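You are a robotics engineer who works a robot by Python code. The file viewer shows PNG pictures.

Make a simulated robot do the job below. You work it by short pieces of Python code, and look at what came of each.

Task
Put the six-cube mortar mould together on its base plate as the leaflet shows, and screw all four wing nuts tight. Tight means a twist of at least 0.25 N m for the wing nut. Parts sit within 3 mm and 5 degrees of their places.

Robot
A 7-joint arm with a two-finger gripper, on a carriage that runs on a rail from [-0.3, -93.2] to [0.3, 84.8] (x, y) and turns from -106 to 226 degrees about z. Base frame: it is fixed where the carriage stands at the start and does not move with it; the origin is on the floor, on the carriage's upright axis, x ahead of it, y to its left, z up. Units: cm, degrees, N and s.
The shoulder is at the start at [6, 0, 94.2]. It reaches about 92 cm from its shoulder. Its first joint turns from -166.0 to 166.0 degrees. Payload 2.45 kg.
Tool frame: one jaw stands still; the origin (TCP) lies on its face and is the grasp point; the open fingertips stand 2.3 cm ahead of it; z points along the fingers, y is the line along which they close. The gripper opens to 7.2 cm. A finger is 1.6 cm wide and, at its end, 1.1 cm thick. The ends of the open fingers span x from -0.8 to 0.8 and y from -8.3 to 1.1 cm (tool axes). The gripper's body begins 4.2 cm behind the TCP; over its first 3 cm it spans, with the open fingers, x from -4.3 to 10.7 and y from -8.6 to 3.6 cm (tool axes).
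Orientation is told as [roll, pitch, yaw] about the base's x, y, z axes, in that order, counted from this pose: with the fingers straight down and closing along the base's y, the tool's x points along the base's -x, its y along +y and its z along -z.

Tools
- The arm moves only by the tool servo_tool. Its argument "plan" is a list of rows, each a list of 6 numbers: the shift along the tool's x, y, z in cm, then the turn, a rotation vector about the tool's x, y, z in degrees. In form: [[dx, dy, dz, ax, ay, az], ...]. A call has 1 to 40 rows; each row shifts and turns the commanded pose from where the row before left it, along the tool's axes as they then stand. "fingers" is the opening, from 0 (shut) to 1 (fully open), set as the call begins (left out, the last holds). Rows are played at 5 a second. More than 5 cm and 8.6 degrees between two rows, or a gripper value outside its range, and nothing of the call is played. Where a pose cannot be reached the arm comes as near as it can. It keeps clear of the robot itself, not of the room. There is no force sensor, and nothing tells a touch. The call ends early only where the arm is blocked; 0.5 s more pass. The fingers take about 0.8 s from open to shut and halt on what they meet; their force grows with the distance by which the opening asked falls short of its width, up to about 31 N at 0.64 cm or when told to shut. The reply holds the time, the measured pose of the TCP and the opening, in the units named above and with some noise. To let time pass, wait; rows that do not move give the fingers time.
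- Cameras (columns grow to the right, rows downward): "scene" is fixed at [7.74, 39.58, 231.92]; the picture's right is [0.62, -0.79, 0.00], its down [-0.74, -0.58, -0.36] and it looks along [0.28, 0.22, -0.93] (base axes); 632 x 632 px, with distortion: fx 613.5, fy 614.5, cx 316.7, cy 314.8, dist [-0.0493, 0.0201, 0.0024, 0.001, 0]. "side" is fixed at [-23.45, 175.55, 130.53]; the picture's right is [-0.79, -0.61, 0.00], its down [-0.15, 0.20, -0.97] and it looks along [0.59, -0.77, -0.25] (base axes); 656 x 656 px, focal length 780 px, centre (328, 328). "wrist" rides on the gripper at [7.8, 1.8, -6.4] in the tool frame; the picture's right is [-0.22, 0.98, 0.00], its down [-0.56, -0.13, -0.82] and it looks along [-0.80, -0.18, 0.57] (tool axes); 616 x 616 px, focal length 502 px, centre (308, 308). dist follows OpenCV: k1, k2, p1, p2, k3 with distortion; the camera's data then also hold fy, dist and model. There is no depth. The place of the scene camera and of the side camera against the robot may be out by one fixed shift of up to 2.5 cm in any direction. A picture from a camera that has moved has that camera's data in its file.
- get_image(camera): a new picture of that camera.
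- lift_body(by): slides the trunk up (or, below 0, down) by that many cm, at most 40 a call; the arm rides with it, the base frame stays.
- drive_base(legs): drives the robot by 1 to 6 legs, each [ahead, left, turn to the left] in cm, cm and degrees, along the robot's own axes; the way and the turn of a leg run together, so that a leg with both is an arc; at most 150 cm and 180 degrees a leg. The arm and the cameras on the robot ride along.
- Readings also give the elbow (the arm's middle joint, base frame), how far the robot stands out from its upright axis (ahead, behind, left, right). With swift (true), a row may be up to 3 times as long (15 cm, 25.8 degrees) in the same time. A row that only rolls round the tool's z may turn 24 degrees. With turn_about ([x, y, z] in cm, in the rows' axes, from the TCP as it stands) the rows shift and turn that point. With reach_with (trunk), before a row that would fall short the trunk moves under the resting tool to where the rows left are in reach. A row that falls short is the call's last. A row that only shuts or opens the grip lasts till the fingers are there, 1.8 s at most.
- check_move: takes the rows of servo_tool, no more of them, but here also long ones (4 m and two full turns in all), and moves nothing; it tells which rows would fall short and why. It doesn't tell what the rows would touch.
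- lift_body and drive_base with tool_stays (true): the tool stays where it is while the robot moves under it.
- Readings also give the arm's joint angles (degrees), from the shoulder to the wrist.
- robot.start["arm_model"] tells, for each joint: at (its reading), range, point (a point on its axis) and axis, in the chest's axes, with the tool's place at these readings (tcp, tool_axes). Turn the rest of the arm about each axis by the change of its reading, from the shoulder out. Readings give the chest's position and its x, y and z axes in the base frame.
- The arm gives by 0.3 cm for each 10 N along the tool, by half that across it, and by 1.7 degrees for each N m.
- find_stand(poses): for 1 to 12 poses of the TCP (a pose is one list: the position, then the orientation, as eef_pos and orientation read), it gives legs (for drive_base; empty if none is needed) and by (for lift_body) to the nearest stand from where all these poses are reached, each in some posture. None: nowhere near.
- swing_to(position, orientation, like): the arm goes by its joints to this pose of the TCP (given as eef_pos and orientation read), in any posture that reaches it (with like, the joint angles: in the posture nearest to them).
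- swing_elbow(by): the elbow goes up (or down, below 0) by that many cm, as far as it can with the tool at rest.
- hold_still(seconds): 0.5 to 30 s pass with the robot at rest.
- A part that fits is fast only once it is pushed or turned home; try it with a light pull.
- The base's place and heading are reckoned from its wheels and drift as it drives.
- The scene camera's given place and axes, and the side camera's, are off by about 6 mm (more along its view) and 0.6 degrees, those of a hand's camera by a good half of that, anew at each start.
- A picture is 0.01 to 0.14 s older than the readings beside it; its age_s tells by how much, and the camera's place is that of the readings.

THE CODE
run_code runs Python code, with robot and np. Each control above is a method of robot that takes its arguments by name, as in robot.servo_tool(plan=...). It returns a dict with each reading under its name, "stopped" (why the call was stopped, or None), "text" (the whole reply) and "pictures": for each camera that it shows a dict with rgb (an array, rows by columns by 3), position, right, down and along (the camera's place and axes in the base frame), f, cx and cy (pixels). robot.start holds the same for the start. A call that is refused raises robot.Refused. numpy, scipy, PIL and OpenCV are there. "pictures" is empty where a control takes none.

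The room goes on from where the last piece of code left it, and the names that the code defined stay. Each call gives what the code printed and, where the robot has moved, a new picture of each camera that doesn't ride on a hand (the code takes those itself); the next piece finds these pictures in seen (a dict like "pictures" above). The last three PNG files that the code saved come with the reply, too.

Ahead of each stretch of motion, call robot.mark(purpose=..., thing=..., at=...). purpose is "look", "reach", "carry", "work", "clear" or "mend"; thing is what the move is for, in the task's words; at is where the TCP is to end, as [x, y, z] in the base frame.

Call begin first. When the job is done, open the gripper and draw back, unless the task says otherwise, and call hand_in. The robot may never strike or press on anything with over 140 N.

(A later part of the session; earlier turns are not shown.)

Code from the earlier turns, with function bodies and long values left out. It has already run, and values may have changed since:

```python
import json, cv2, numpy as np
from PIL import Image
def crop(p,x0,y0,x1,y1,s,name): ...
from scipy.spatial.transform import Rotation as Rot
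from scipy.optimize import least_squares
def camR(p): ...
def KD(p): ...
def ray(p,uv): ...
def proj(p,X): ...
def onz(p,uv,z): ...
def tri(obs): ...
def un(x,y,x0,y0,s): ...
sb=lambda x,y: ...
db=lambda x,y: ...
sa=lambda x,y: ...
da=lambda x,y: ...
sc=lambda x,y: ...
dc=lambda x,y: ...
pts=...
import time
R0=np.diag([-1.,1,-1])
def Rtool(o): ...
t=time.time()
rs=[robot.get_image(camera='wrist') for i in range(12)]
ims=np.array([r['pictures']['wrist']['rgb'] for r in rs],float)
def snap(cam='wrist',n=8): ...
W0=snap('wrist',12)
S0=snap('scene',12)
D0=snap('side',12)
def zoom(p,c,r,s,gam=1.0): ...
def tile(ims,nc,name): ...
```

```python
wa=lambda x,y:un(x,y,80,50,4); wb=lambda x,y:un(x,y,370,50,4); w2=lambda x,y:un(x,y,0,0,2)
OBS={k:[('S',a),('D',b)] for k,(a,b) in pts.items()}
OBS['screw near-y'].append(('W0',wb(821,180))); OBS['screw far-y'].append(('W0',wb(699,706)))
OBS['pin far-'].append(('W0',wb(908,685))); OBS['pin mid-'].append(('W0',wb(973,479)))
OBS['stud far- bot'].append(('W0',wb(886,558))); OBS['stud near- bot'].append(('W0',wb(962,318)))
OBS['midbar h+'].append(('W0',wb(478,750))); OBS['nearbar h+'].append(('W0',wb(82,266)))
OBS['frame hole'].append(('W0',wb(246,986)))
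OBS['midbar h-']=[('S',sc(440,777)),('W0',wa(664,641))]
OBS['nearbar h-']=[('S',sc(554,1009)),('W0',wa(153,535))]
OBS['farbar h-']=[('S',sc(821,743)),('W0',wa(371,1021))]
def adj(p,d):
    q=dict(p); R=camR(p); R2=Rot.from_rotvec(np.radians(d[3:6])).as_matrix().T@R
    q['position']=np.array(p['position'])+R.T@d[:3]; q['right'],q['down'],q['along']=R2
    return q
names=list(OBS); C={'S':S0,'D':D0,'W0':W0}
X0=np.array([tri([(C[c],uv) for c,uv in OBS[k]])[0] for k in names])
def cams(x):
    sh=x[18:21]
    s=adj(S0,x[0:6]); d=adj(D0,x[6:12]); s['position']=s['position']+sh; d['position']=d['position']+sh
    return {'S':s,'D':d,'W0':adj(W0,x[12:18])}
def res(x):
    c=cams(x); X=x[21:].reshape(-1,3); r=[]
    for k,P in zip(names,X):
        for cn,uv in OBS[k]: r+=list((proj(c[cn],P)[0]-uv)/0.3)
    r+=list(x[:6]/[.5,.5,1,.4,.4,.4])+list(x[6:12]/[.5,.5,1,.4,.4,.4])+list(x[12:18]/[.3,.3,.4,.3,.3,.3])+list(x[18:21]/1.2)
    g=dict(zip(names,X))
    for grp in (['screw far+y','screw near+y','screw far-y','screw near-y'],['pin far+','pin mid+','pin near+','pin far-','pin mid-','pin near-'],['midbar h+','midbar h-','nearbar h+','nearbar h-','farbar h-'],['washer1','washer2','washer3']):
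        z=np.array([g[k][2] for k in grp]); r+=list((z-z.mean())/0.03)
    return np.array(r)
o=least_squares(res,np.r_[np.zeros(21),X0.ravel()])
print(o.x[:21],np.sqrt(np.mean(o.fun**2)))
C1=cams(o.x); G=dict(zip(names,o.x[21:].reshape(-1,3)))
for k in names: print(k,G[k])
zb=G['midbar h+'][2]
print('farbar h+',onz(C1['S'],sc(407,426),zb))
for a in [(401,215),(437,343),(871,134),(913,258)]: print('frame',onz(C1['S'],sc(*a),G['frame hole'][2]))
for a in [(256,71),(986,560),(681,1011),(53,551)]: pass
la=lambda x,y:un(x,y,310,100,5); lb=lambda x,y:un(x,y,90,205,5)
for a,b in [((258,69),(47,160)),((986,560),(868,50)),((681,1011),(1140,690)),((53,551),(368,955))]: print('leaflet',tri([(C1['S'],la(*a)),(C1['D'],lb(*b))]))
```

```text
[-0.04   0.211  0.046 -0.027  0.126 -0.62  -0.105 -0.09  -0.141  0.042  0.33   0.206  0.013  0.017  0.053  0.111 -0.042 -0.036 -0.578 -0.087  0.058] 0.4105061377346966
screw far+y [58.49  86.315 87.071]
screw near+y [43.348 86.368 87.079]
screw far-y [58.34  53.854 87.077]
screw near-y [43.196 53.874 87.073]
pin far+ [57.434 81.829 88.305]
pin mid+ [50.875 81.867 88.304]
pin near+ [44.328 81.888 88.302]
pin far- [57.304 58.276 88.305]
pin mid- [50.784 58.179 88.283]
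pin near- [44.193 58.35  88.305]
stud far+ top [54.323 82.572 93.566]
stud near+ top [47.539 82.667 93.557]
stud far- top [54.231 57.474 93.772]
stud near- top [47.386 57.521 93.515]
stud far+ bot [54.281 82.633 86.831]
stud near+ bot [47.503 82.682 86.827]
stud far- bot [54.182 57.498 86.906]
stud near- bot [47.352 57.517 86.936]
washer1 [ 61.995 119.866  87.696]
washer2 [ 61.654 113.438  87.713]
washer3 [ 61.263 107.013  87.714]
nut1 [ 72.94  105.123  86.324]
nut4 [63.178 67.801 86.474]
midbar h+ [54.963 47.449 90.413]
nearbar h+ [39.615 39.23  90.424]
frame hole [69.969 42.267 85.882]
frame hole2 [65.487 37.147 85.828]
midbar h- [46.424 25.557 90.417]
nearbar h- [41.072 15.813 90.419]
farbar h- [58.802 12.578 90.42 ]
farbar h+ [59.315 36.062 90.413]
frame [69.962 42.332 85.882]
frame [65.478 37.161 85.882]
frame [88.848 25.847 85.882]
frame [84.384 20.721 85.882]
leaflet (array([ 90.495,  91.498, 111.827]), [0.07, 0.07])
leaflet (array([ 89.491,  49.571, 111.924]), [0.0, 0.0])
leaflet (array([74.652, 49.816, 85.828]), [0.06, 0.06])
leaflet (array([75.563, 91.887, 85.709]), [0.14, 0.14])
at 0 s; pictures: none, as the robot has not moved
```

```python
AM=robot.start['arm_model']
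def fk(q):
    R=np.eye(3); t=np.zeros(3); P=[]
    for i in range(7):
        a=np.array(AM['axis'][i]); a=a/np.linalg.norm(a); p=np.array(AM['point'][i])
        P.append(R@p+t)
        Ri=Rot.from_rotvec(a*np.radians(q[i]-AM['at'][i])).as_matrix()
        t=R@(p-Ri@p)+t; R=R@Ri
    return R@np.array(AM['tcp'])+t, R@np.array(AM['tool_axes']).T, np.array(P)
p,R,P=fk([0,0,0,0,0,0,0]); print(p,R,P)
for poses in ([[50.7,36.5,89.5,0,0,68.7],[40.3,27.5,89.5,0,0,93.5],[59,24.3,89.5,0,0,88.7],[57.4,70,91,0,0,90],[44.3,70,91,0,0,90],[57.4,70,100,0,0,90]],
              [[77.4,31.5,89,0,0,139],[77.4,31.5,100,0,0,139],[50.8,70,94,0,0,90]],
              [[62,120,90,0,0,0],[73,105,88,0,0,0],[50.8,57,94,0,0,0]]):
    r=robot.find_stand(poses=poses); print(r['text'])
```

```text
[ 6.002 -0.002 91.169] [[ 1.  0.  0.]
 [-0.  1.  0.]
 [-0. -0.  1.]] [[  6.      0.    -16.84 ]
 [  6.      0.      0.   ]
 [  6.003  -0.002  12.176]
 [  9.824   0.001  40.588]
 [  5.992  -0.005  50.966]
 [  5.993  -0.002  73.009]
 [  6.002   0.001  80.009]]
legs: [[0.15, 44.67, 0.0]]
by: 10.0
legs: None
by: None
legs: [[0.28, 84.57, 0.0], [0.0, 0.0, 15.0]]
by: 10.0
at 0 s; pictures: scene, side
```

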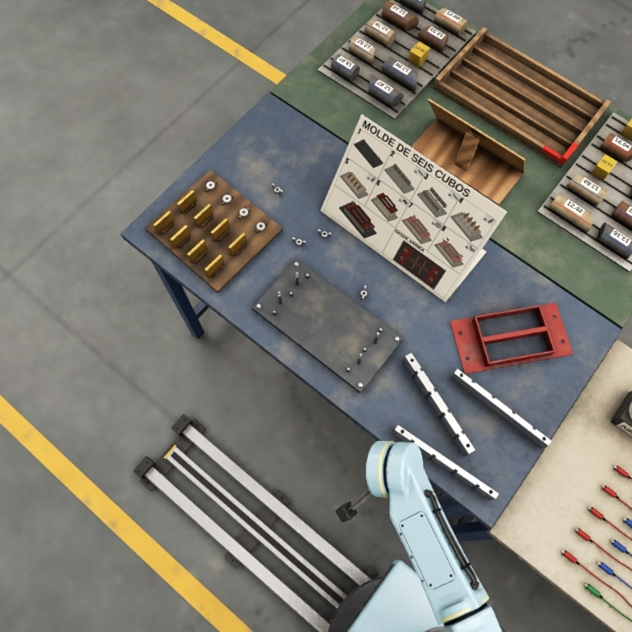

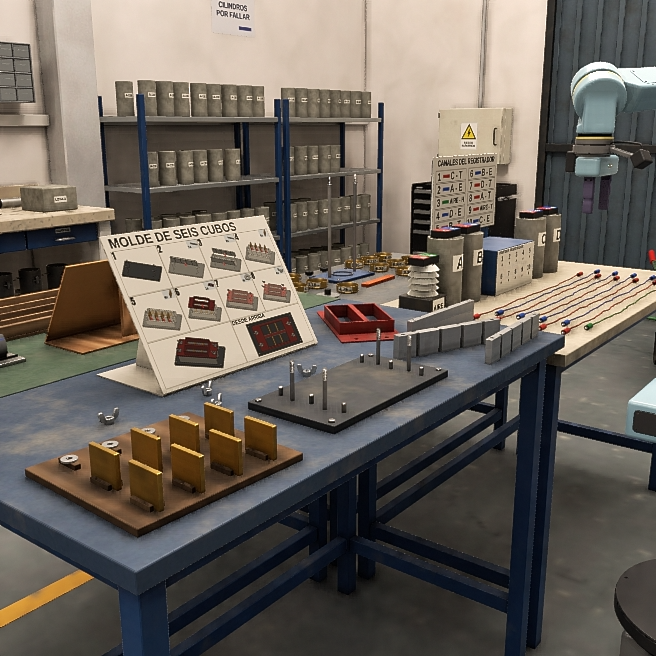

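```python
LOG=[]; ST={}
def note(r,quiet=False):
    ST['r']=r; LOG.append({k:v for k,v in r.items() if k not in('pictures','text')})
    if not quiet: print('t',r['time'],'pos',r['eef_pos'],'ori',r['orientation'],'gap',r['finger_gap'],'q',r['joint angles'],'stopped',r['stopped'])
    return r
robot.mark(purpose='reach',thing='middle bar',at=[50.7,36.5,89.5])
r=note(robot.lift_body(by=10)); print(r['text'])
r=note(robot.drive_base(legs=[[0.15,45,0]])); print(r['text'])
W1=snap('wrist',10)
print({a:b for a,b in W1.items() if a not in('rgb','f32')})
def show(p,name,s=2,gam=0.8):
    Image.fromarray(cv2.resize((255*(p['rgb']/255.)**gam).astype(np.uint8),None,fx=s,fy=s,interpolation=cv2.INTER_CUBIC)).save(name)
show(W1,'a.png')
```

```text
t 1.8 pos [23.96, 36.35, 127.37] ori [-0.1, -0.1, 0.0] gap 7.23 q [-73.1, 6.0, -10.6, 88.4, -31.3, 103.5, 30.1] stopped None
time: 1.8
eef_pos: [23.96, 36.35, 127.37]
orientation: [-0.1, -0.1, 0.0]
finger_gap: 7.23
joint angles: [-73.1, 6.0, -10.6, 88.4, -31.3, 103.5, 30.1]
elbow: [9.12, 7.58, 144.43]
trunk travel left (down, up): [-52.5, 6.5]
robot x, y, heading: [0.31, 0.16, 0.1]
stands out: [30.1, 22.8, 105.9, 114.2]
chest position: [-0.07, 0.0, 104.19]
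chest axes: [[1.0, 0.0, 0.0], [0.0, 1.0, 0.0], [0.0, 0.0, 1.0]]
t 4.4 pos [24.5, 80.75, 127.45] ori [-0.1, 0.0, -0.4] gap 7.23 q [-73.1, 6.0, -10.6, 88.3, -31.4, 103.7, 30.0] stopped None
time: 4.4
eef_pos: [24.5, 80.75, 127.45]
orientation: [-0.1, 0.0, -0.4]
finger_gap: 7.23
joint angles: [-73.1, 6.0, -10.6, 88.3, -31.4, 103.7, 30.0]
elbow: [9.44, 51.71, 144.1]
trunk travel left (down, up): [-52.5, 6.5]
robot x, y, heading: [0.16, 44.68, -0.5]
stands out: [30.1, 22.8, 61.4, 158.7]
chest position: [0.21, 44.52, 104.22]
chest axes: [[1.0, -0.0083, 0.0], [0.0083, 1.0, -0.0009], [0.0, 0.0009, 1.0]]
{'position': array([ 16.57,  82.5 , 133.82]), 'right': array([0.225, 0.974, 0.   ]), 'down': array([ 0.558, -0.129,  0.82 ]), 'along': array([ 0.799, -0.184, -0.572]), 'f': 501.5, 'cx': 308.0, 'cy': 308.0, 'age_s': 0.052}
at 4 s; pictures: scene, side, a.png
```

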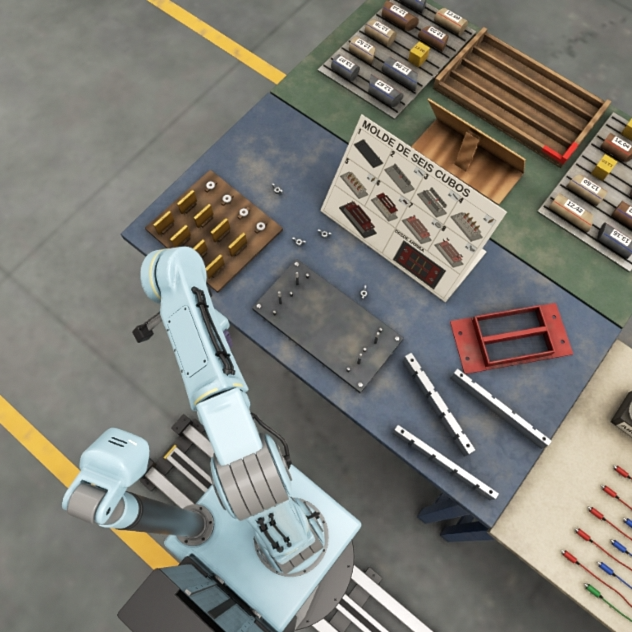

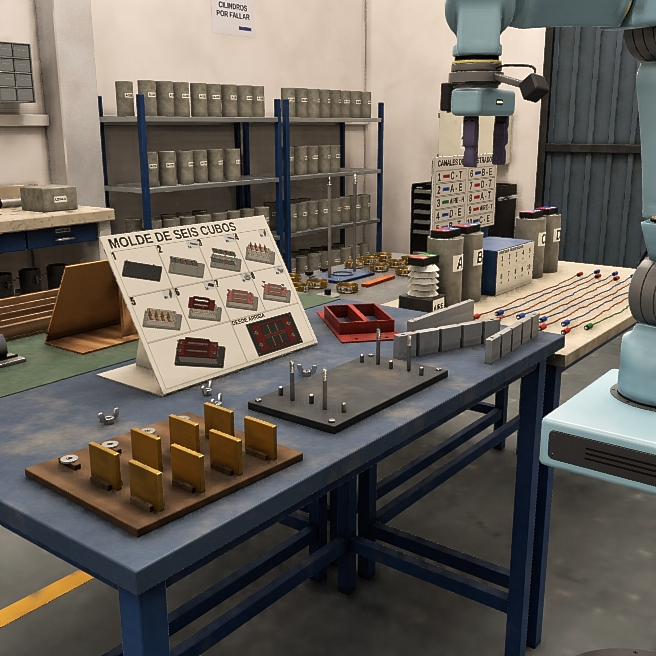

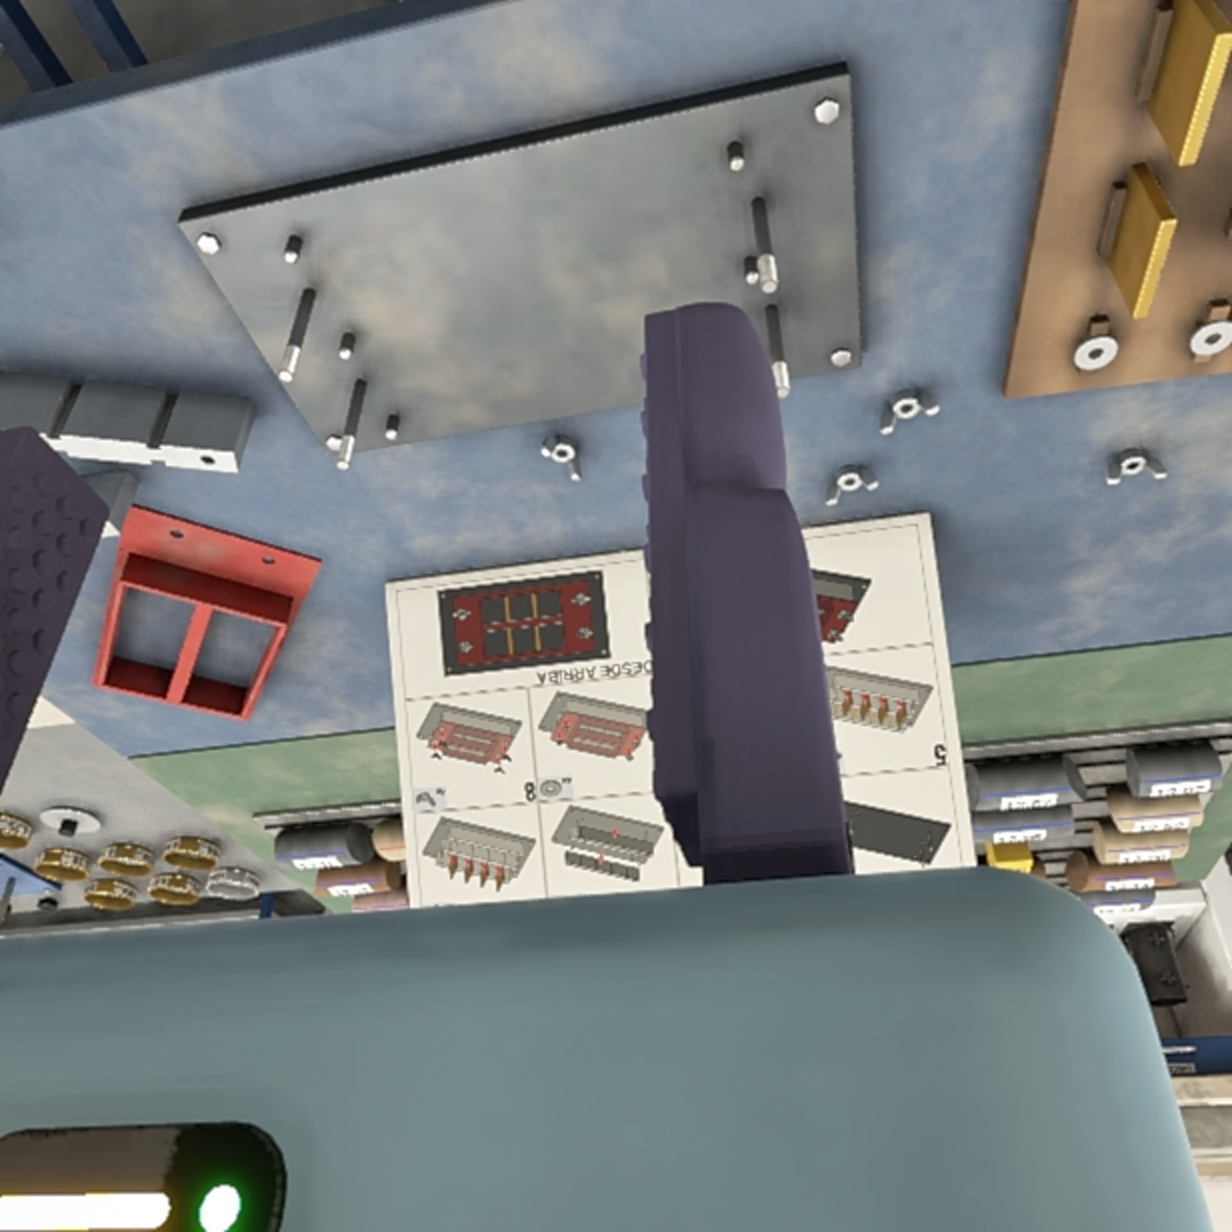

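```python
im=W1['rgb'][250:460,185:500][::-1,::-1]
Image.fromarray(cv2.resize(im,None,fx=4,fy=4,interpolation=cv2.INTER_CUBIC)).save('a.png')
# rectified leaflet from the fixed cameras
def rect(p,c4,name):
    H=cv2.getPerspectiveTransform(np.float32(c4),np.float32([[0,0],[1400,0],[1400,1000],[0,1000]]))
    return cv2.warpPerspective(p['rgb'],H,(1400,1000),flags=cv2.INTER_CUBIC)
Image.fromarray(rect(S0,[la(258,69),la(986,560),la(681,1011),la(53,551)],'')).save('b.png')
Image.fromarray(rect(D0,[lb(47,160),lb(868,50),lb(1140,690),lb(368,955)],'')).save('c.png')
for p,r in ((W0,robot.start),(W1,ST['r'])):
    R=Rtool(r['orientation']); print(R.T@(p['position']-r['eef_pos']), np.round(camR(p)@R,4).tolist())
r=robot.check_move(plan=[[0,0,0,0,0,0]]); print(r.keys(), r['text'])
```

```text
[ 7.909  1.739 -6.557] [[-0.2171, 0.9761, -0.002], [-0.5607, -0.1263, -0.8183], [-0.799, -0.1766, 0.5748]]
[ 7.942  1.683 -6.373] [[-0.2183, 0.9758, -0.0019], [-0.5585, -0.1265, -0.8199], [-0.8003, -0.1779, 0.5726]]
dict_keys(['stopped', 'text', 'every row is in reach', 'pictures']) every row is in reach
at 4 s; pictures: scene, side, a.png, b.png, c.png
```

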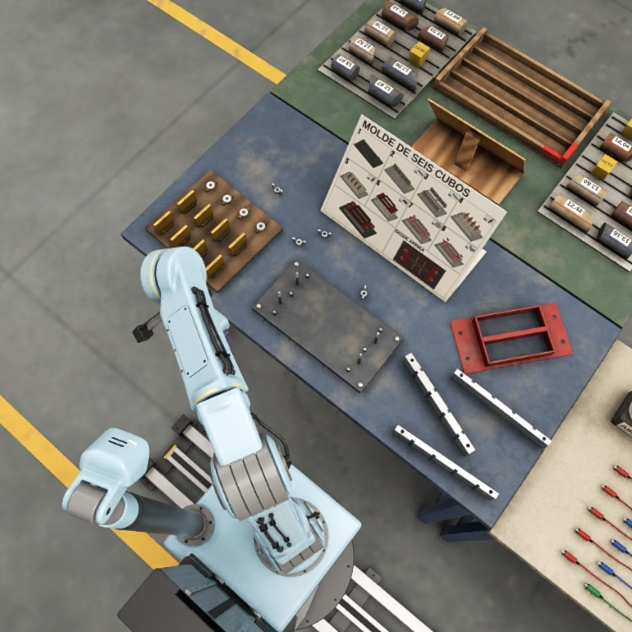

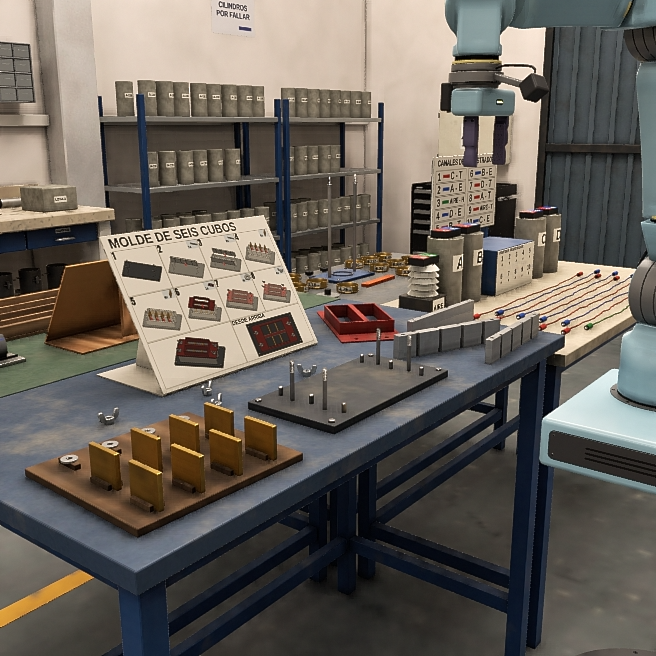

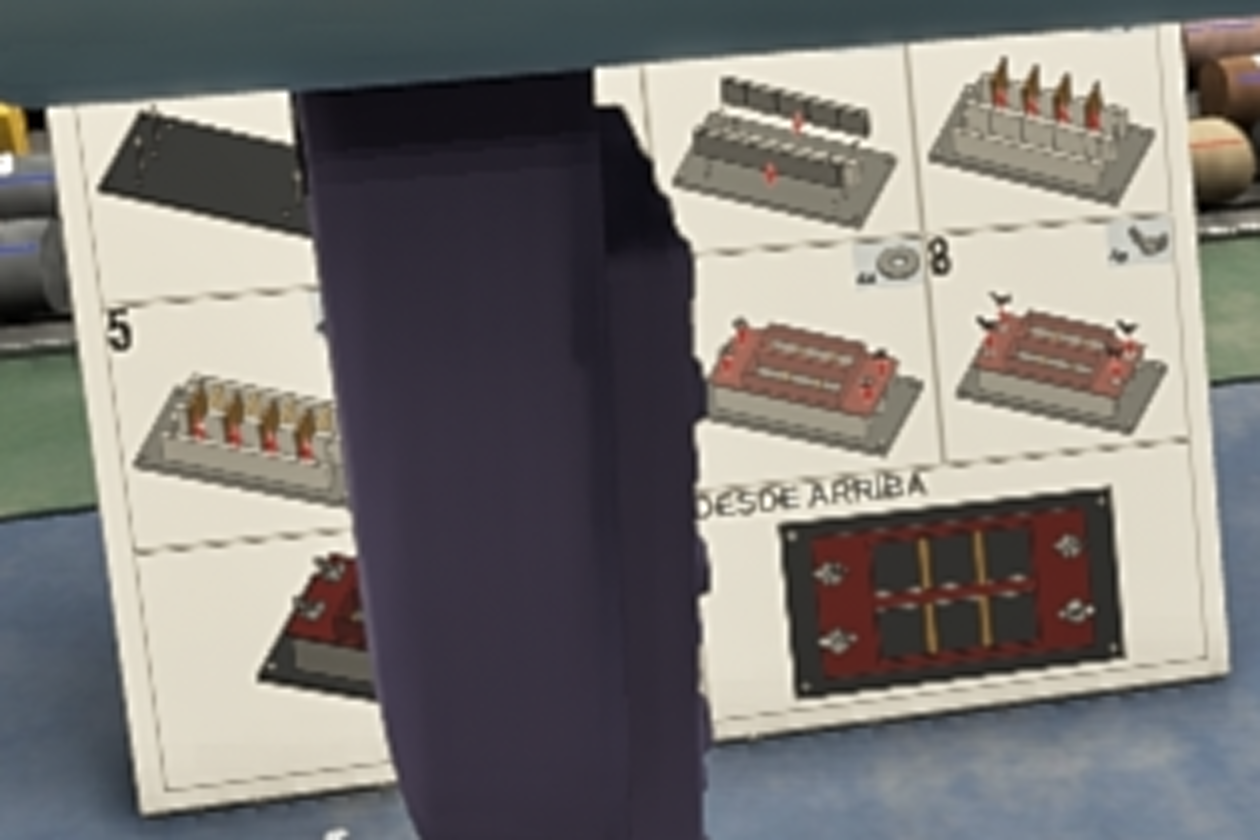

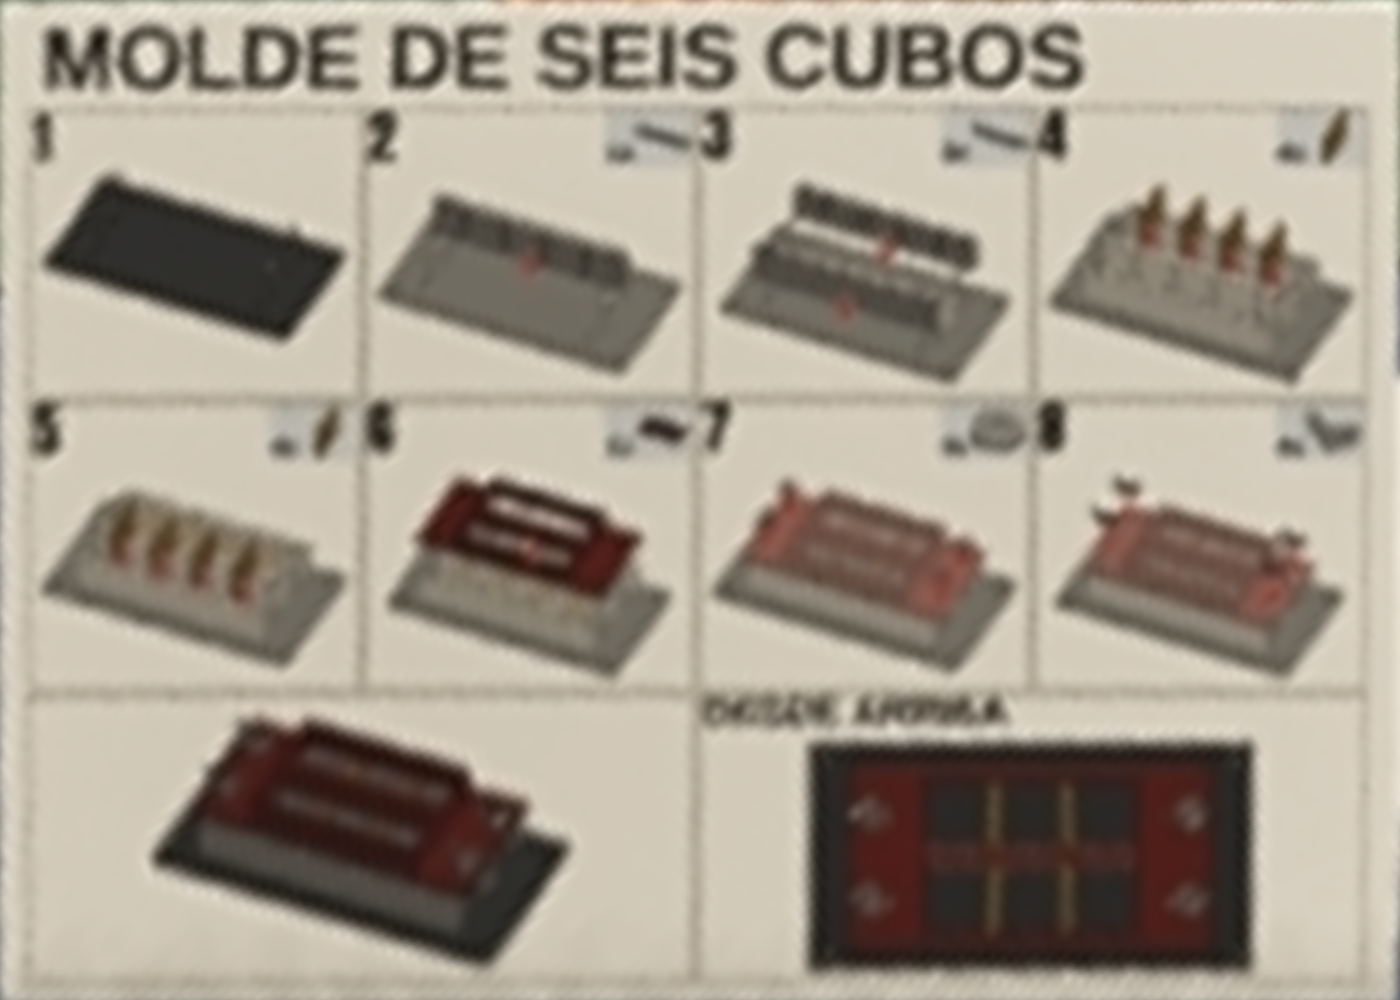

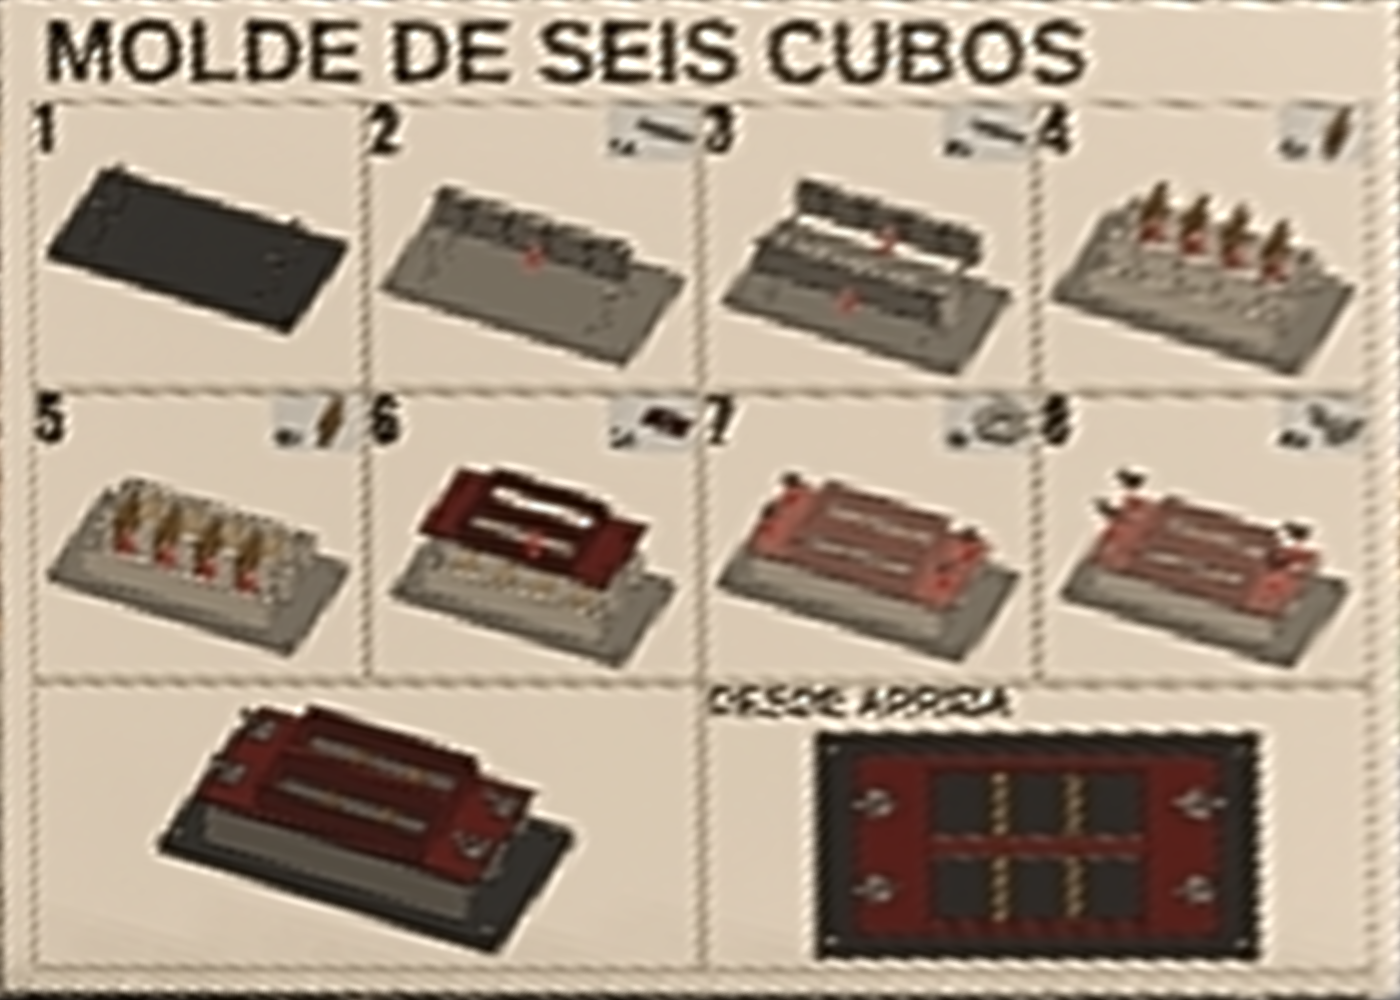

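```python
from scipy.spatial.transform import Slerp
VIEWS=[]
def addview(p,r,stand,name):
    p['read']=(np.array(r['eef_pos'],float),Rtool(r['orientation'])); p['stand']=stand; p['name']=name; p['gap']=r['finger_gap']; p['q']=r['joint angles']
    p['chest']=np.array(r['chest position'],float)
    VIEWS.append(p); return p
addview(W0,robot.start,0,'W0'); addview(W1,ST['r'],1,'W1'); ST['stand']=1
def Ryaw(yaw,roll=0,pitch=0): return Rtool([roll,pitch,yaw])
def eul(R): return Rot.from_matrix(R@R0).as_euler('xyz',degrees=True)
ST['p']=np.array([24.45,80.75,127.45]); ST['R']=Ryaw(-0.46)
def rows_from(poses):
    p,R=ST['p'],ST['R']; rows=[]
    for q,Q in poses:
        rows.append([float(v) for v in np.r_[R.T@(q-p),np.degrees(Rot.from_matrix(R.T@Q).as_rotvec())]]); p,R=q,Q
    return rows
def path(wps,v=4.0,w=7.5,blend=3.0,ease=2.0,start=None):
    # wps: list of (pos,R); corner-rounded polyline with eased speed
    P=[start or (ST['p'],ST['R'])]+[(np.array(a,float),b) for a,b in wps]
    L=[max(np.linalg.norm(P[i+1][0]-P[i][0])/v,np.degrees(Rot.from_matrix(P[i][1].T@P[i+1][1]).magnitude())/w,1e-4) for i in range(len(P)-1)]
    s=np.r_[0,np.cumsum(L)]; T=s[-1]
    ss=np.linspace(0,T,600)
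    pos=np.array([np.interp(ss,s,[a[0][k] for a in P]) for k in range(3)]).T
    rot=Slerp(s,Rot.from_matrix([a[1] for a in P]))(np.clip(ss,0,T))
    if len(P)>2 and blend>0:
        h=int(min(blend/v/T*600,150))
        if h>0:
            ext=np.vstack([2*pos[0]-pos[h:0:-1],pos,2*pos[-1]-pos[-2:-h-2:-1]])
            pos=np.array([np.convolve(ext[:,k],np.ones(2*h+1)/(2*h+1),'valid') for k in range(3)]).T
    e=min(ease,max(T,0.5)); n=max(int(np.ceil(T+e)),1)
    tt=np.linspace(0,n,400); vel=np.clip(np.minimum(tt,n-tt)/max(e,1e-6),0,1); c=np.r_[0,np.cumsum((vel[1:]+vel[:-1])/2)]; c/=c[-1]
    u=np.interp(np.arange(1,n+1),tt,c); out=[]
    sl=Slerp(s,Rot.from_matrix([a[1] for a in P]))
    for a in u:
        out.append((np.array([np.interp(a*T,ss,pos[:,k]) for k in range(3)]),sl(min(a*T,T)).as_matrix()))
    out[-1]=P[-1]
    return out
def play(poses,fingers=None,quiet=False):
    for i in range(0,len(poses),40):
        ch=poses[i:i+40]; kw={} if fingers is None or i else {'fingers':float(fingers)}
        r=note(robot.servo_tool(plan=rows_from(ch),**kw),True)
        ST['p'],ST['R']=ch[-1]
        if r['stopped']: print('STOPPED',r['text']); break
    dp=np.array(r['eef_pos'])-ST['p']; dr=np.degrees(Rot.from_matrix(Rtool(r['orientation'])@ST['R'].T).as_rotvec())
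    if not quiet: print('t',r['time'],'pos',r['eef_pos'],'ori',r['orientation'],'gap',r['finger_gap'],'err',np.round(dp,2),np.round(dr,2),'q',r['joint angles'],'chest z',r['chest position'][2])
    return r
def go(wps,fingers=None,**kw): return play(path(wps,**kw),fingers)
def chk(wps):
    r=robot.check_move(plan=rows_from([(np.array(a,float),b) for a,b in wps])); print(r['text']); return r
def look(name,n=8):
    return addview(snap('wrist',n),ST['r'],ST['stand'],name)
chk([([41,52,112],Ryaw(45)),([50,36.7,99],Ryaw(68.7)),([50,36.7,89],Ryaw(68.7)),([50,36.7,97],Ryaw(68.7)),([50,70,97],Ryaw(90)),([39.6,27.5,97],Ryaw(93.6)),([39.6,27.5,89],Ryaw(93.6))])
r=go([([41,52,112],Ryaw(45))]); print(r['text'], r['pictures'].keys())
W2=look('W2'); show(W2,'a.png')
```

```text
every row is in reach
t 7.2 pos [40.92, 51.77, 111.91] ori [0.2, 0.0, 44.9] gap 7.23 err [-0.08 -0.23 -0.09] [ 0.14  0.14 -0.1 ] q [-43.3, 4.1, -32.6, 119.3, -15.6, 67.3, -54.6] chest z 104.12
time: 7.2
eef_pos: [40.92, 51.77, 111.91]
orientation: [0.2, 0.0, 44.9]
finger_gap: 7.23
joint angles: [-43.3, 4.1, -32.6, 119.3, -15.6, 67.3, -54.6]
elbow: [12.27, 46.96, 144.29]
joints allow a turn about the tool's z of: [230.0, -120.0]
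trunk travel left (down, up): [-52.5, 6.5]
robot x, y, heading: [0.16, 44.67, -0.5]
stands out: [47.9, 22.8, 61.4, 158.7]
chest position: [0.22, 44.42, 104.12]
chest axes: [[1.0, -0.0083, 0.0], [0.0083, 1.0, 0.0], [0.0, 0.0, 1.0]] dict_keys([])
at 7 s; pictures: scene, side, a.png
```

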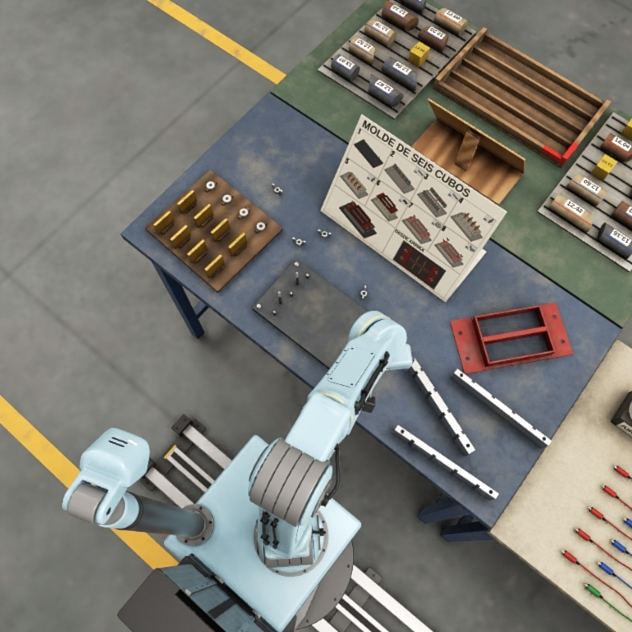

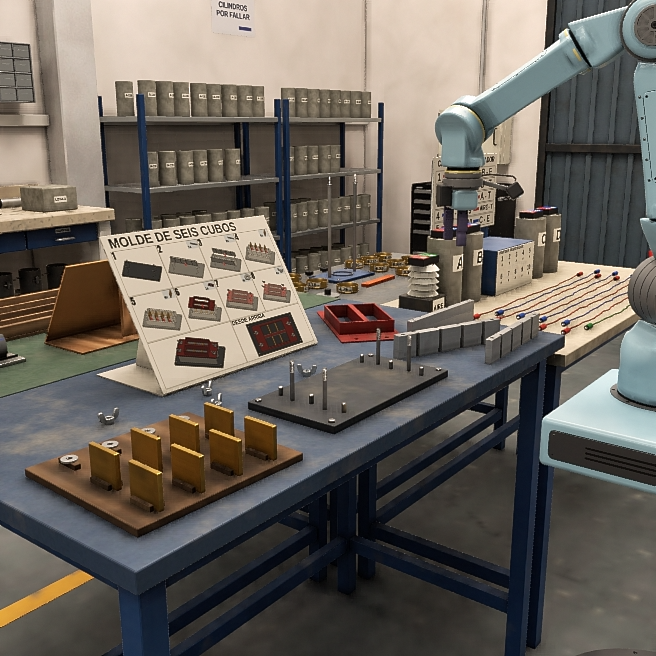

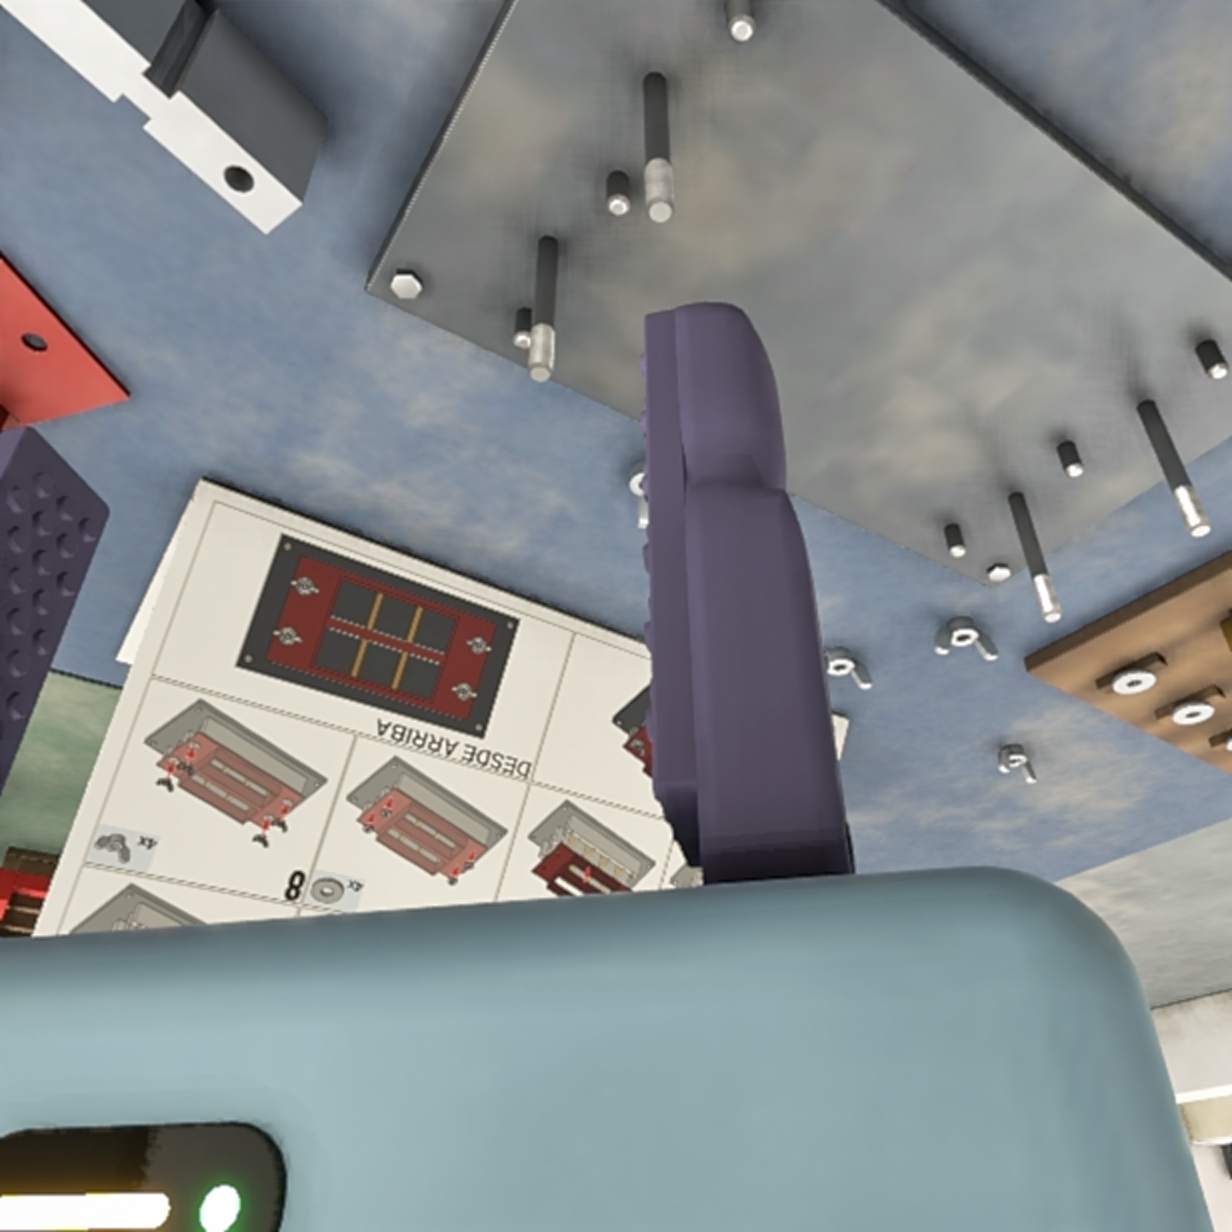

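```python
PV={}; PM={}; PS={}
def par(n,v,s):
    v=np.atleast_1d(np.array(v,float)); PV[n]=v.copy(); PM[n]=v.copy(); PS[n]=np.broadcast_to(np.array(s,float),v.shape).copy()
def rv(d): return cv2.Rodrigues(np.radians(np.array(d,float)))[0]
def Rz(a): a=np.radians(a); return np.array([[np.cos(a),-np.sin(a),0],[np.sin(a),np.cos(a),0],[0,0,1]])
def orth(R): u,_,vt=np.linalg.svd(R); return u@vt
def nominal():
    ts=[];Rs=[]
    for v in VIEWS:
        p,R=v['read']; ts.append(R.T@(v['position']-p)); Rs.append(camR(v)@R)
    return np.mean(ts,0),orth(np.mean(Rs,0)),np.std(ts,0)
TN,RN,sd=nominal(); print(TN,RN,sd)
TN=np.array([7.84,1.76,-6.44])
def toolmeas(v):
    R1=orth(camR(v).T@RN); p1=v['position']-R1@TN; p,R=v['read']
    return (p+p1)/2,orth(R+R1)
par('he',np.zeros(6),[.4,.4,.4,.4,.4,.4]); par('cS',np.zeros(6),[.5,.5,1,.45,.45,.45]); par('cD',np.zeros(6),[.5,.5,1,.45,.45,.45]); par('shift',np.zeros(3),1.2)
par('st0',np.zeros(3),[.7,.7,.5]); par('st1',np.zeros(3),1e-4)   # world = frame of the first working stand
PIV={0:np.array([0,0,0.]),1:np.array([0,45,0.])}
def regview(v):
    v['tm']=toolmeas(v); par('v'+v['name'],np.zeros(6),[.05,.05,.05,.08,.08,.08])
for v in VIEWS: regview(v)
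S0['name']='S'; D0['name']='D'
def to_world(st,p,R):
    s=PV['st%d'%st]; Q=Rz(s[2]); return Q@(p-PIV[st])+PIV[st]+[s[0],s[1],0],Q@R
def to_robot(p,R,st=None):
    st=ST['stand'] if st is None else st
    s=PV['st%d'%st]; Q=Rz(s[2]); return Q.T@(np.array(p,float)-PIV[st]-[s[0],s[1],0])+PIV[st],Q.T@R
def toolpose(v):
    d=PV['v'+v['name']]; p,R=v['tm']; return to_world(v['stand'],p+d[:3],rv(d[3:])@R)
def handeye():
    h=PV['he']; return TN+h[:3], RN@rv(h[3:])
def campose(v):
    if 'stand' not in v:
        d=PV['c'+v['name'][0]]; R=camR(v); return v['position']+R.T@d[:3]+PV['shift'], rv(d[3:]).T@orth(R)
    p,R=toolpose(v); t,Rc=handeye(); return p+R@t, Rc@R.T
def vdeps(v): return ['c'+v['name'][0],'shift'] if 'stand' not in v else ['he','v'+v['name'],'st%d'%v['stand']]
def pix(v,c):
    x=c[:,0]/c[:,2]; y=c[:,1]/c[:,2]
    if 'dist' in v:
        k1,k2,p1,p2,k3=v['dist']; r2=x*x+y*y; f=1+k1*r2+k2*r2*r2
        x,y=x*f+2*p1*x*y+p2*(r2+2*x*x),y*f+p1*(r2+2*y*y)+2*p2*x*y
    o=PV['pp'] 
    return np.c_[v['f']*x+v['cx']+o[0],v.get('fy',v['f'])*y+v['cy']+o[1]]
par('pp',[-.5,-.5],1e-4)
def pr(v,X):
    p,R=campose(v); return pix(v,(np.array(X,float).reshape(-1,3)-p)@R.T)
def cal(v):
    q={k:v[k] for k in v if k in('f','cx','cy','fy','dist','rgb')}; p,R=campose(v); q['position']=p; q['right'],q['down'],q['along']=R; q['cx']=q['cx']+PV['pp'][0]; q['cy']=q['cy']+PV['pp'][1]; return q
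def solve(blocks,free=None,it=8,c=2.0,verbose=False):
    names=sorted({n for b in blocks for n in b[0] if free is None or n in free})
    off={};N=0
    for n in names: off[n]=N; N+=len(PV[n])
    for k in range(it):
        H=np.zeros((N,N)); g=np.zeros(N); cost=0;cnt=0
        for n in names:
            i=off[n]+np.arange(len(PV[n])); H[i,i]+=1/PS[n]**2; g[i]+=(PV[n]-PM[n])/PS[n]**2
        for b in blocks:
            deps,f=b[0],b[1]; wt=b[2] if len(b)>2 else 1.0
            deps=[n for n in dict.fromkeys(deps) if n in off]
            if not deps: continue
            r=f()
            if len(r)==0: continue
            J=[];idx=[]
            for n in deps:
                for j in range(len(PV[n])):
                    if PS[n][j]<2e-4: continue
                    PV[n][j]+=1e-4; J.append((f()-r)/1e-4); PV[n][j]-=1e-4; idx.append(off[n]+j)
            if not J: continue
            J=np.array(J); W=wt/(1+(r/c)**2) if k>0 or c>5 else wt/(1+(r/(c*5))**2)
            H[np.ix_(idx,idx)]+=(J*W)@J.T; g[idx]+=(J*W)@r; cost+=np.sum(np.minimum(r*r,9)); cnt+=len(r)
        d=-np.linalg.solve(H,g)
        for n in names: PV[n]+=d[off[n]:off[n]+len(PV[n])]
        if np.abs(d).max()<1e-3 and k>0: break
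    sd=np.sqrt(np.diag(np.linalg.inv(H))); SD.update({n:sd[off[n]:off[n]+len(PV[n])] for n in names})
    if verbose: print('it',k,'rms',np.sqrt(cost/max(cnt,1)),'n',cnt)
SD={}
VN=lambda n:{'S':S0,'D':D0}.get(n) or [v for v in VIEWS if v['name']==n][0]
for k,uv in {'screw near-y':(208,243),'screw near+y':(826,110),'screw far+y':(840,357),'pin near-':(291,256),'pin mid-':(346,353),'pin far-':(391,433),'pin near+':(737,163),'stud near- top':(286,377),'stud far- top':(343,464),'stud near+ top':(769,286),'stud far+ top':(783,391),'midbar h+':(208,460),'frame hole':(268,561),'frame hole2':(176,534),'washer4':(1095,352),'washer3':(1212,338),'nut1':(1133,464),'nut2':(849,481),'nut3':(906,406),'nut4':(561,452)}.items(): OBS.setdefault(k,[]).append(('W1',w2(*uv)))
for k,uv in {'pin near-':(741,30),'pin mid-':(618,206),'stud near- top':(660,211),'stud far- top':(540,372),'screw far-y':(406,285),'pin near+':(1218,371),'pin mid+':(1075,470),'pin far+':(957,550),'screw far+y':(998,572),'stud near+ top':(1201,530),'stud far+ top':(1052,616),'midbar h+':(238,179),'frame hole':(34,342),'washer4':(1134,682),'washer3':(1192,712),'nut3':(962,636),'nut2':(840,665),'nut1':(1013,758)}.items(): OBS.setdefault(k,[]).append(('W2',w2(*uv)))
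OBS['washer4'].append(('S',sa(654,380))); OBS['nut2'].append(('S',sa(972,419))); OBS['nut3'].append(('S',sa(845,459)))
PB=[]
for k,ob in OBS.items():
    par('P'+k,tri([(cal(VN(c)),uv) for c,uv in ob])[0],10)
    for c,uv in ob:
        v=VN(c); PB.append((vdeps(v)+['P'+k],(lambda v=v,k=k,uv=np.array(uv):(pr(v,PV['P'+k])[0]-uv)/0.5)))
solve(PB,verbose=True)
for n in ['he','cS','cD','shift','st0']+['v'+v['name'] for v in VIEWS]: print(n,PV[n],SD[n])
for k in OBS: print(k,PV['P'+k])
```

```text
[ 7.91   1.728 -6.461] [[-0.218  0.976 -0.001]
 [-0.56  -0.126 -0.819]
 [-0.8   -0.178  0.574]] [0.025 0.033 0.075]
it 7 rms 0.43837018945769357 n 220
he [-0.248 -0.355  0.032 -0.191 -0.3   -0.256] [0.241 0.203 0.374 0.133 0.148 0.195]
cS [ 0.005  0.092 -0.419 -0.162  0.311 -0.517] [0.454 0.441 0.672 0.194 0.216 0.207]
cD [-0.039  0.029 -0.307 -0.065  0.301  0.106] [0.435 0.447 0.66  0.197 0.2   0.202]
shift [-0.652  0.048  0.323] [0.59  0.57  0.631]
st0 [-0.23  -0.173  0.062] [0.226 0.259 0.177]
vW0 [-0.001 -0.001 -0.002 -0.006  0.014  0.001] [0.05  0.05  0.048 0.077 0.074 0.079]
vW1 [-0.004 -0.005 -0.009  0.004  0.031 -0.019] [0.049 0.049 0.047 0.074 0.067 0.067]
vW2 [ 0.006  0.006  0.011  0.02  -0.025  0.01 ] [0.049 0.05  0.046 0.072 0.074 0.067]
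screw far+y [58.834 85.856 86.591]
screw near+y [43.54  85.951 86.641]
screw far-y [58.644 53.217 86.582]
screw near-y [43.332 53.29  86.633]
pin far+ [57.772 81.357 87.808]
pin mid+ [51.128 81.429 87.843]
pin near+ [44.537 81.474 87.819]
pin far- [57.599 57.711 87.798]
pin mid- [51.037 57.76  87.791]
pin near- [44.408 57.812 87.811]
stud far+ top [54.595 82.234 93.238]
stud near+ top [47.74  82.254 93.293]
stud far- top [54.422 56.925 93.26 ]
stud near- top [47.608 56.978 93.261]
stud far+ bot [54.571 82.2   86.353]
stud near+ bot [47.732 82.26  86.376]
stud far- bot [54.433 56.917 86.419]
stud near- bot [47.541 56.952 86.472]
washer1 [ 62.481 119.637  87.134]
washer2 [ 62.074 113.191  87.213]
washer3 [ 61.686 106.709  87.206]
nut1 [ 73.486 104.816  85.751]
nut4 [63.502 67.211 85.921]
midbar h+ [55.251 46.8   89.939]
nearbar h+ [39.721 38.569 90.021]
frame hole [70.349 41.527 85.352]
frame hole2 [65.859 36.359 85.316]
midbar h- [46.547 24.758 90.044]
nearbar h- [41.089 14.968 90.132]
farbar h- [58.953 11.659 90.114]
washer4 [ 61.28  100.318  87.25 ]
nut2 [70.68  85.931 85.905]
nut3 [64.586 89.794 85.83 ]
at 7 s; pictures: none, as the robot has not moved
```

```python
def prt(X,v=W0):
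    t,Rc=handeye(); return pix(v,(np.array(X,float).reshape(-1,3)-t)@Rc.T)
def zoomov(v,box,s,lines=(),pts=(),gam=0.7):
    x0,y0,x1,y1=[int(a) for a in box]
    im=cv2.copyMakeBorder(v['rgb'],300,300,300,300,cv2.BORDER_CONSTANT)[y0+300:y1+300,x0+300:x1+300]
    im=cv2.resize((255*(im/255.)**gam).astype(np.uint8),None,fx=s,fy=s,interpolation=cv2.INTER_CUBIC)
    f=lambda uv:tuple(int(a) for a in np.round(((np.array(uv)-[x0,y0]+.5)*s-.5)*16))
    for l in lines:
        for a,b in zip(l[:-1],l[1:]): cv2.line(im,f(a),f(b),(0,255,0),1,cv2.LINE_AA,4)
    for p in pts:
        col=(255,0,0) if len(p)==2 else p[2]
        if np.all(np.isfinite(p[:2])) and max(abs(p[0]),abs(p[1]))<3000: cv2.circle(im,f(p[:2]),16 if s<5 else 24,col,-1,cv2.LINE_AA,4)
    return im
def save(im,n): Image.fromarray(im).save(n)
L=[prt([[.8,y,-2],[.8,y,2.3],[-.8,y,2.3],[-.8,y,-2]]) for y in (0,-7.23)]+[prt([[.8,0,2.3],[.8,1.1,2.3],[.8,1.1,0]])]
print(L)
tile([zoomov(W2,(290,130,410,290),6,L,gam=.5),zoomov(W2,(-30,180,90,340),6,L,gam=.5)],2,'a.png')
D1=snap('side',8); save(zoomov(D1,(425,160,535,260),10,gam=.55),'b.png')
```

```text
[array([[316.874, 332.088],
       [315.38 , 161.605],
       [329.441, 214.926],
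       [334.415, 376.467]]), array([[-55.333, 376.405],
       [ 20.226, 215.574],
       [ 61.171, 258.404],
       [  3.92 , 410.119]]), array([[315.38 , 161.605],
       [366.825, 152.199],
       [374.996, 232.539]])]
at 7 s; pictures: a.png, b.png
```

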